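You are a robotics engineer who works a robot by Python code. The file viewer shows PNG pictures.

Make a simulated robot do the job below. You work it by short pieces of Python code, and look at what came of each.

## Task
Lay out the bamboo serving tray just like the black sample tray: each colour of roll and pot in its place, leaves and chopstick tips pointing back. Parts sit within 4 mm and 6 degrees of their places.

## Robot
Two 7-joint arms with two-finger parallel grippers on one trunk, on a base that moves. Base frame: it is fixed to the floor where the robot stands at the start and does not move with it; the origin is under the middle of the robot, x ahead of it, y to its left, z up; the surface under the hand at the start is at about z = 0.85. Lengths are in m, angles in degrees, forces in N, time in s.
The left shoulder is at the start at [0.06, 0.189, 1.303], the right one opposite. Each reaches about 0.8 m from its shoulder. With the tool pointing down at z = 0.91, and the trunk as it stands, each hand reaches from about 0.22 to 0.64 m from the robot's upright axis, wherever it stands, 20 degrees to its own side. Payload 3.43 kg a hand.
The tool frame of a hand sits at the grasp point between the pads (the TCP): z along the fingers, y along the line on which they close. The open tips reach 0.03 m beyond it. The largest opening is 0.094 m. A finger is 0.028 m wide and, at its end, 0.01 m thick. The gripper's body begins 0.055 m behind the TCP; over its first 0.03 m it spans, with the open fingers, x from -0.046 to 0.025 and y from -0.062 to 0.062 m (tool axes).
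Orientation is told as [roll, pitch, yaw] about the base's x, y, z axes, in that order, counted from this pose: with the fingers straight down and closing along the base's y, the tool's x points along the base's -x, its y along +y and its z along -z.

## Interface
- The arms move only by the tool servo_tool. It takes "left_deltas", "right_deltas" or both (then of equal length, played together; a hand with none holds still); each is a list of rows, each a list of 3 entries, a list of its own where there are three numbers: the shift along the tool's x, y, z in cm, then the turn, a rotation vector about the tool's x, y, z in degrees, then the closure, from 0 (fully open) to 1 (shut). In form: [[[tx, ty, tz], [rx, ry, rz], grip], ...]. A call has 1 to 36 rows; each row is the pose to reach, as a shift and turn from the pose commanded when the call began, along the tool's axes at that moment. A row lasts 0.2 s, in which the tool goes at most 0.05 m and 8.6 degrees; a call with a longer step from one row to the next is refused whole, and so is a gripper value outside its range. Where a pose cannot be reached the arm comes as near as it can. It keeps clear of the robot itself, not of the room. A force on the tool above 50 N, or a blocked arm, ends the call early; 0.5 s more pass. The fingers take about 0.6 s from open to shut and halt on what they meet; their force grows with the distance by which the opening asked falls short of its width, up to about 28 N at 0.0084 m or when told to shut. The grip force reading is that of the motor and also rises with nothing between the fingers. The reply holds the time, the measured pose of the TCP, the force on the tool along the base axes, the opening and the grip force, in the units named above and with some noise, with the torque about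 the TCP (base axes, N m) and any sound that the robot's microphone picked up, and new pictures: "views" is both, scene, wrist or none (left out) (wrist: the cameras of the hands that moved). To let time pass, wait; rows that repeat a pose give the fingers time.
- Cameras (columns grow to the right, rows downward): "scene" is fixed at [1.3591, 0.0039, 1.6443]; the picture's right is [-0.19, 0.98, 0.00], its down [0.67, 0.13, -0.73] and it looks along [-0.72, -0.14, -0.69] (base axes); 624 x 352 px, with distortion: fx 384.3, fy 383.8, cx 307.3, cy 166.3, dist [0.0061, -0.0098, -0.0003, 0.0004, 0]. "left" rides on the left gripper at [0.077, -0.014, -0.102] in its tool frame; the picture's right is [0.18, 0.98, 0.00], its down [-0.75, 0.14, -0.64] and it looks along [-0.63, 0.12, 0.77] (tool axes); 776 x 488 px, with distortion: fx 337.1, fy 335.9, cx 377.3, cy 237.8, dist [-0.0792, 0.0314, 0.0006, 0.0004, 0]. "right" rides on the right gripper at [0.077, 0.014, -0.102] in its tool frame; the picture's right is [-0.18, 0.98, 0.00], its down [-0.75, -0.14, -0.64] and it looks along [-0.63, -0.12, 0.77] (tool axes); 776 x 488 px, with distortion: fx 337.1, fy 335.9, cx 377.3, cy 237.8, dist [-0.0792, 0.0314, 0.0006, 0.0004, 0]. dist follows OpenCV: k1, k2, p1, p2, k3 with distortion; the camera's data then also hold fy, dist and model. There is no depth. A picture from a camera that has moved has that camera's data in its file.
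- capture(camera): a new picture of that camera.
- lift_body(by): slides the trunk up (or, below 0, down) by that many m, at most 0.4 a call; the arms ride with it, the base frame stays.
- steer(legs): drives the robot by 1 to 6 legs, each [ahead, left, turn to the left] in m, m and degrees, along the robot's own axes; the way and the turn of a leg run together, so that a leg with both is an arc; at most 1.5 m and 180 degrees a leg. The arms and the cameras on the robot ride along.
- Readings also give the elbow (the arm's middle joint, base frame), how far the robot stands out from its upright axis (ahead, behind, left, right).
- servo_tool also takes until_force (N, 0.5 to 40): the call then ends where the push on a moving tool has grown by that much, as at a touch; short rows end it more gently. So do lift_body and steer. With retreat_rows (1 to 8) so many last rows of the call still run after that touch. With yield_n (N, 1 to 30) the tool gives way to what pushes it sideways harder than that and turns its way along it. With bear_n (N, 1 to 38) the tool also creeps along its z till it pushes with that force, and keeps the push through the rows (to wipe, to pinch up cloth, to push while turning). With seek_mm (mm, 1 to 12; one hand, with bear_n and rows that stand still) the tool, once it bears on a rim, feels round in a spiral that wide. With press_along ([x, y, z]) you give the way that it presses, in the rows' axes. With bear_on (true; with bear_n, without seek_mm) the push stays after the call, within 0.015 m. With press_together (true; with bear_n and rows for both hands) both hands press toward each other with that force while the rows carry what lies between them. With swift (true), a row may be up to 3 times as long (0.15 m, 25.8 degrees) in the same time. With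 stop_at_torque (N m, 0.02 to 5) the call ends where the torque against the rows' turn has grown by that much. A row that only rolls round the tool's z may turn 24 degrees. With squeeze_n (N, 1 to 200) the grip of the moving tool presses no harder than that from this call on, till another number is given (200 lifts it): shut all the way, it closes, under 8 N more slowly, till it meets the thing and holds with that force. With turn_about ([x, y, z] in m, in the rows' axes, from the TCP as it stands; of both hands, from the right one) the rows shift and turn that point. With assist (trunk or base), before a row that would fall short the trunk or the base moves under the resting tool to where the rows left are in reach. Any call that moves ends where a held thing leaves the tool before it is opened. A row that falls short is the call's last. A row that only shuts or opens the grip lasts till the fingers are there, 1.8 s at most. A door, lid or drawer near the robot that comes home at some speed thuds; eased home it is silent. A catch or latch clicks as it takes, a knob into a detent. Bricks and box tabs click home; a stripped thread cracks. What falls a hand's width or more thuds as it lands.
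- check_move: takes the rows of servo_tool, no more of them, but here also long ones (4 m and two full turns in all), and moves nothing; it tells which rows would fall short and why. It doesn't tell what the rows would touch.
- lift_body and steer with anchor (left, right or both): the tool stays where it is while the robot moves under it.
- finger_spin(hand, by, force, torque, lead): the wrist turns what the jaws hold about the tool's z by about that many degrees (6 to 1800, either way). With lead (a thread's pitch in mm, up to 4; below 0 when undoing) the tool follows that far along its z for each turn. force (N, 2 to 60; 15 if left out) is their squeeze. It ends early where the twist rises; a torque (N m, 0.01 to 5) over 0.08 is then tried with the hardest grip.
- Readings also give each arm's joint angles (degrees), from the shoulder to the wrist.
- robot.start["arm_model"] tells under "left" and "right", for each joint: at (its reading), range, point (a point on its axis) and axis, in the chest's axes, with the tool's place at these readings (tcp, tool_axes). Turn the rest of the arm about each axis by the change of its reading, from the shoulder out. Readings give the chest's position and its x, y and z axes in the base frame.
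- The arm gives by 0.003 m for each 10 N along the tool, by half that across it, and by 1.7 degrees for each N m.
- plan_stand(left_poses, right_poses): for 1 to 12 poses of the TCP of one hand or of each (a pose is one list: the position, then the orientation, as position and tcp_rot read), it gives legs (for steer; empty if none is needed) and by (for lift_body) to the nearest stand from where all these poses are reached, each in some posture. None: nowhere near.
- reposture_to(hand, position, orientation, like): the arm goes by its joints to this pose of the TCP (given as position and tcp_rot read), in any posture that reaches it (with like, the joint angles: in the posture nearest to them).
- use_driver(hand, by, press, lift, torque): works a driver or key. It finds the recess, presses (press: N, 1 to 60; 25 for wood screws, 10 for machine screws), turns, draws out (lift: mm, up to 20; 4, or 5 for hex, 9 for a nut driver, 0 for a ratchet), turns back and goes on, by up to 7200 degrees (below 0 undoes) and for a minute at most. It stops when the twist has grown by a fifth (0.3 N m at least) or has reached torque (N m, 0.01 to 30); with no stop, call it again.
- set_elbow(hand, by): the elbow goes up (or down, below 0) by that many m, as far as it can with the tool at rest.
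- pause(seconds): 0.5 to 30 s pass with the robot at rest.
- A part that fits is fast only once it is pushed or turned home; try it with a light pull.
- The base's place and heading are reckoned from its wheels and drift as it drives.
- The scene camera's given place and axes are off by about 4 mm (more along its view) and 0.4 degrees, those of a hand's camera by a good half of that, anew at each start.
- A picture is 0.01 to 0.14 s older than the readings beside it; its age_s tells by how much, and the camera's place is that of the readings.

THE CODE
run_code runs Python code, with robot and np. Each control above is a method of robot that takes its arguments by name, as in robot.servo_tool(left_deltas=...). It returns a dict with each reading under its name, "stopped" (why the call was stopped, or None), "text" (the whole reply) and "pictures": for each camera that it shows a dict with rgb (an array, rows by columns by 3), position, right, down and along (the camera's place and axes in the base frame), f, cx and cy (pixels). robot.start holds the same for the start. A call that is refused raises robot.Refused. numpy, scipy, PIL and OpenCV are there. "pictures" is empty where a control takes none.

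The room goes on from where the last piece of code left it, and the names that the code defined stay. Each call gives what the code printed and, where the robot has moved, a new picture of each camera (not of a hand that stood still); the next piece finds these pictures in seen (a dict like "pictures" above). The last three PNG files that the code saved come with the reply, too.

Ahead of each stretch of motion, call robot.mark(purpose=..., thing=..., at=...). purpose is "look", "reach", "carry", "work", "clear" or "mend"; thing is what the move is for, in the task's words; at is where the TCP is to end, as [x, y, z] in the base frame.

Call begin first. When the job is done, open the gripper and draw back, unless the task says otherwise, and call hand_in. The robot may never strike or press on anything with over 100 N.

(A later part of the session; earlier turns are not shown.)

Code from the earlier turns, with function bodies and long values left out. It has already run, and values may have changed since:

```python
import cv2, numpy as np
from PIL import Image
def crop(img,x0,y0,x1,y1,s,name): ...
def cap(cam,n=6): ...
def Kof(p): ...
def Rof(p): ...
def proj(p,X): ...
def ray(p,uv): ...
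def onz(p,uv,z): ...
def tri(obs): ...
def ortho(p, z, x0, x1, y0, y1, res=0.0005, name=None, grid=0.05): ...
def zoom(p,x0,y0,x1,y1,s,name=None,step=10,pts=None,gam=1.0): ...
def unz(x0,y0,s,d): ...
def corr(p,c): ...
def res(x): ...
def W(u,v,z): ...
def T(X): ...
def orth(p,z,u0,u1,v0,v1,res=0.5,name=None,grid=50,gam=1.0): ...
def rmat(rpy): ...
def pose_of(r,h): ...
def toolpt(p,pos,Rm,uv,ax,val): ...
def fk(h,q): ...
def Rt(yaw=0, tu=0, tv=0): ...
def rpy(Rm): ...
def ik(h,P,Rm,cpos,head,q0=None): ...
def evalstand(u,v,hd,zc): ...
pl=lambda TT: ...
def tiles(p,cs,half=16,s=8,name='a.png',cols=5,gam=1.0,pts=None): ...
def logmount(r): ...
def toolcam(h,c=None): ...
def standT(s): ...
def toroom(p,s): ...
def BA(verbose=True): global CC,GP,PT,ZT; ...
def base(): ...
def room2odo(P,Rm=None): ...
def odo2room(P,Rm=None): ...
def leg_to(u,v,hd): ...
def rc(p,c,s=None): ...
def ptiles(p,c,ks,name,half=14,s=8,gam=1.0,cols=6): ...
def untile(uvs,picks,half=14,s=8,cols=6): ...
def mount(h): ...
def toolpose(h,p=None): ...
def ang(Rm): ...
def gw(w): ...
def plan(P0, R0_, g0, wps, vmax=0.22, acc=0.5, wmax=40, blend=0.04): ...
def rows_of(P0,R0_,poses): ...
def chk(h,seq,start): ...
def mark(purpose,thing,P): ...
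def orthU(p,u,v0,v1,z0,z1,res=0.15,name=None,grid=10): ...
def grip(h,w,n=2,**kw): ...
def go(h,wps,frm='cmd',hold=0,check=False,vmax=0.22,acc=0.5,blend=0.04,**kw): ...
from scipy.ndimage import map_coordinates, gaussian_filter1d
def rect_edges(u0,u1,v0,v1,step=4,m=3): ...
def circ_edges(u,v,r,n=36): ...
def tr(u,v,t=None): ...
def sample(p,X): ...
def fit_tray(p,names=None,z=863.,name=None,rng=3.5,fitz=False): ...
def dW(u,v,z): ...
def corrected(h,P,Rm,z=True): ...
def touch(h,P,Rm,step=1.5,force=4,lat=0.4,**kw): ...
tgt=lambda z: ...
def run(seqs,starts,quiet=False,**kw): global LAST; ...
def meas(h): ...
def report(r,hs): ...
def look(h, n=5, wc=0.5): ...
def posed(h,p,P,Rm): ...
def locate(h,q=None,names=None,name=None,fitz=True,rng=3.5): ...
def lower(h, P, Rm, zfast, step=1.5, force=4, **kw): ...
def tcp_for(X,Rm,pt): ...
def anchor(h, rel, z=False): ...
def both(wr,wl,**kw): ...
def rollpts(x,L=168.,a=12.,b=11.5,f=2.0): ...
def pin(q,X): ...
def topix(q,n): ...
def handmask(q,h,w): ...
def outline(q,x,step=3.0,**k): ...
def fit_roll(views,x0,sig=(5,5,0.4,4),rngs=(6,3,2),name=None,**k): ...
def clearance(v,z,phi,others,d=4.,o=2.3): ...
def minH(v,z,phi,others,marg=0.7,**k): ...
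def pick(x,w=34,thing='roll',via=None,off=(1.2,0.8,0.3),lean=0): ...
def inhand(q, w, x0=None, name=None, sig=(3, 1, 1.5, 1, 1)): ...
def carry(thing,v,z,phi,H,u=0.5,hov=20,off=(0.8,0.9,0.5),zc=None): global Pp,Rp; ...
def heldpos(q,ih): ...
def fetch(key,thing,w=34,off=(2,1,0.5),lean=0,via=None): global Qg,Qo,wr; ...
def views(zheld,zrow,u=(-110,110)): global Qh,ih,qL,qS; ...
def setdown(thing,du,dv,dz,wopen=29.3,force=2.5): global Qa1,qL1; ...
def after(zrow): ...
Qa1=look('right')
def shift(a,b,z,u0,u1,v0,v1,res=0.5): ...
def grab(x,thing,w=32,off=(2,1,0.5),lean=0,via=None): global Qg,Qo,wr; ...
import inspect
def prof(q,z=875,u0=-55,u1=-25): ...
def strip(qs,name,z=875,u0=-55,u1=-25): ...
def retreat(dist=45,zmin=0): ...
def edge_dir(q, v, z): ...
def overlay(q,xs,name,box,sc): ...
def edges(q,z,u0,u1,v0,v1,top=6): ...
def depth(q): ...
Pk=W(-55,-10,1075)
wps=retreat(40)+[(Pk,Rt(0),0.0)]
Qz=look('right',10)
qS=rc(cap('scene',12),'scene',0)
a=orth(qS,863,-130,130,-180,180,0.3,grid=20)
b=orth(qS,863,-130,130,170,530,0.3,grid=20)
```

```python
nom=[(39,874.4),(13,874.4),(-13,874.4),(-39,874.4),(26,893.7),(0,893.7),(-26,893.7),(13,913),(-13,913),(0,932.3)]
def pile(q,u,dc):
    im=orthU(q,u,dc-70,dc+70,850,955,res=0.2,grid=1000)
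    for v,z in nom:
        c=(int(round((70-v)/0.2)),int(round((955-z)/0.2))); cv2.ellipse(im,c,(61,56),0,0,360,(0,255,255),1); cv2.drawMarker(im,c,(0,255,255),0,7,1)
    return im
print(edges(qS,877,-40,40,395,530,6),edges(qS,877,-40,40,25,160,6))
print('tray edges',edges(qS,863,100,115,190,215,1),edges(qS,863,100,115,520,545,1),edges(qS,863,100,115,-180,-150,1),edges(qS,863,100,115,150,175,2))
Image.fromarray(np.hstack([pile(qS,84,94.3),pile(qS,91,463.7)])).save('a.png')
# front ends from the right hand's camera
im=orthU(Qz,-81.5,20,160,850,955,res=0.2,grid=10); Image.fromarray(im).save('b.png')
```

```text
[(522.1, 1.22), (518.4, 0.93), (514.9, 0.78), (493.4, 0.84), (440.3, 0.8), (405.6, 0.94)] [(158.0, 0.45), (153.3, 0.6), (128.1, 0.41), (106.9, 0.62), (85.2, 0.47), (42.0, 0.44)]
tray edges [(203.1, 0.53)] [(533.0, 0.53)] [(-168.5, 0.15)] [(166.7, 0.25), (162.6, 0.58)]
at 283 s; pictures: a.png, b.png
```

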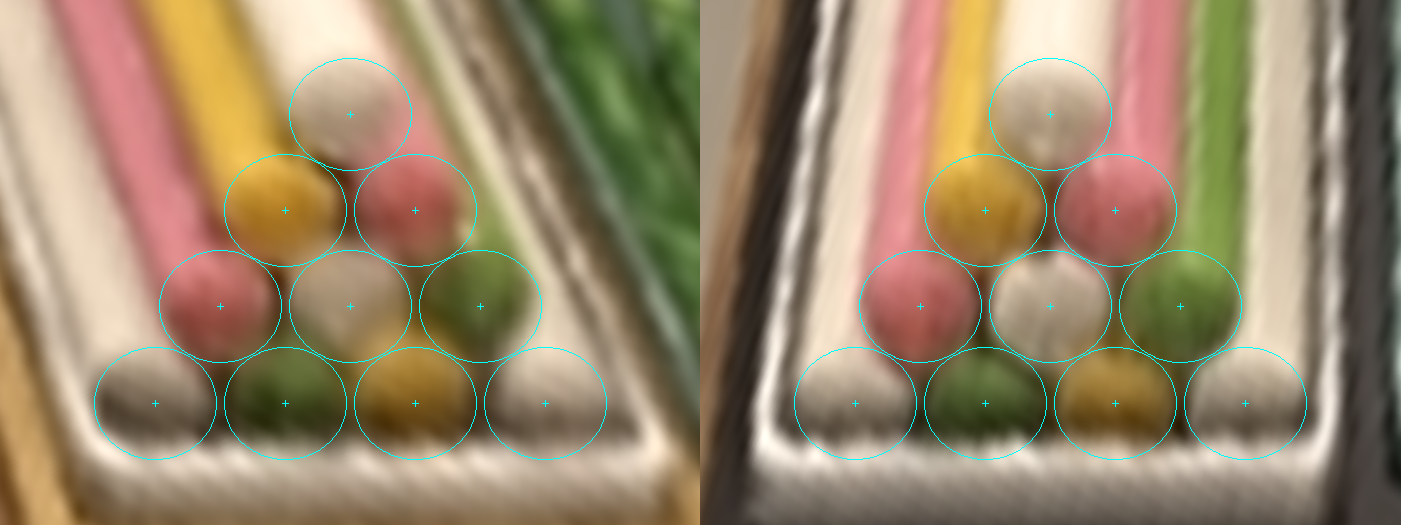

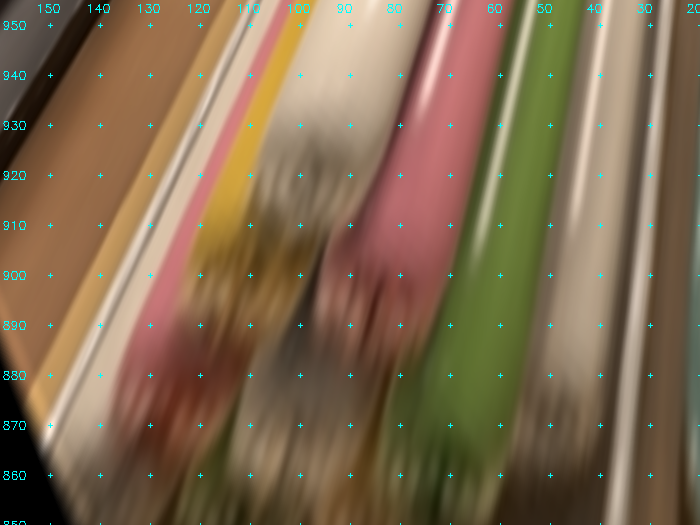

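```python
Qz=look('right',10,wc=0.0)
ims=[orth(Qz,z,-105,-55,25,160,0.2,grid=10) for z in (877,874.4,893.7,913,932.3)]
Image.fromarray(np.vstack([np.hstack(ims[1:3]),np.hstack(ims[3:5])])).save('a.png')
print('dish rim front',[edges(Qz,877,-30,30,25,45,3)])
for nm,x in dict(w1=(1,53.5,874.4,0),g2=(1,68,893.4,0),p3=(1,82.3,913,0),w4=(1,94.7,932.3,0)).items():
    us=np.arange(-100,-65,0.1); c,ok=sample(Qz,W(us,np.full_like(us,x[1]),np.full_like(us,x[2]+11))); g=np.linalg.norm(gaussian_filter1d(c.astype(float),4,axis=0,order=1),axis=1)
    pk=[i for i in range(2,len(g)-2) if g[i]>g[i-1] and g[i]>=g[i+1]]; pk=sorted(sorted(pk,key=lambda i:-g[i])[:4]); print(nm,[(round(us[i],1),round(g[i],1)) for i in pk])
```

```text
dish rim front [[(38.3, 1.13), (34.8, 1.14), (25.8, 0.77)]]
w1 [(np.float64(-97.1), np.float64(8.9)), (np.float64(-94.4), np.float64(7.5)), (np.float64(-93.5), np.float64(7.1)), (np.float64(-89.3), np.float64(9.3))]
g2 [(np.float64(-96.2), np.float64(7.7)), (np.float64(-93.8), np.float64(3.8)), (np.float64(-91.8), np.float64(6.1)), (np.float64(-88.9), np.float64(4.0))]
p3 [(np.float64(-94.4), np.float64(5.1)), (np.float64(-91.7), np.float64(4.2)), (np.float64(-89.8), np.float64(5.0)), (np.float64(-85.9), np.float64(3.9))]
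w4 [(np.float64(-88.8), np.float64(5.2)), (np.float64(-87.5), np.float64(5.0)), (np.float64(-85.4), np.float64(9.5)), (np.float64(-82.4), np.float64(6.3))]
at 283 s; pictures: a.png
```

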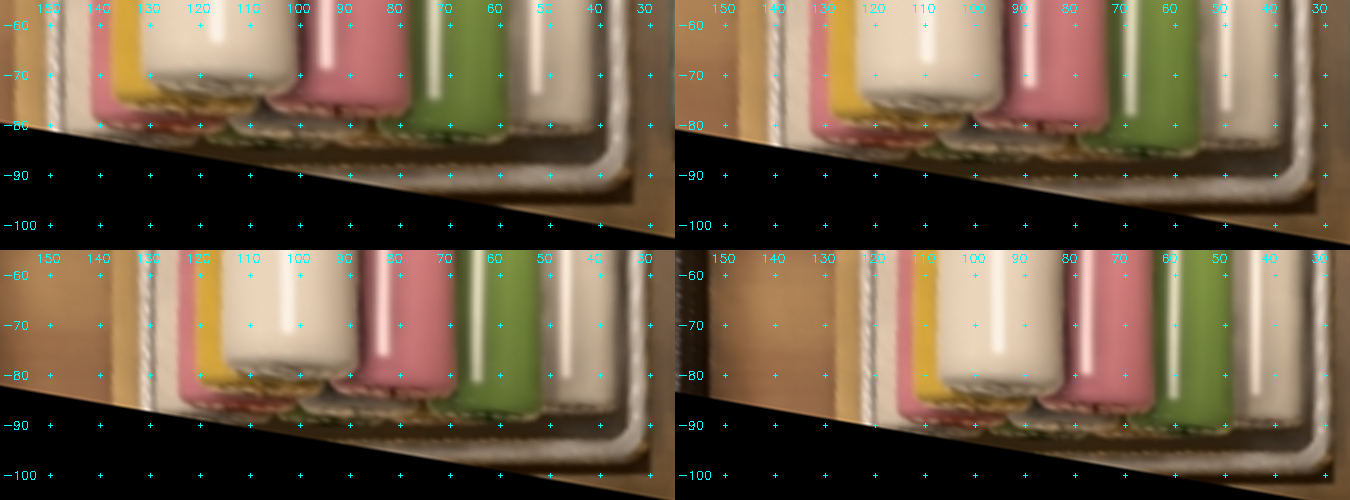

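Request:
hand_in()

```text
Handed in.
```

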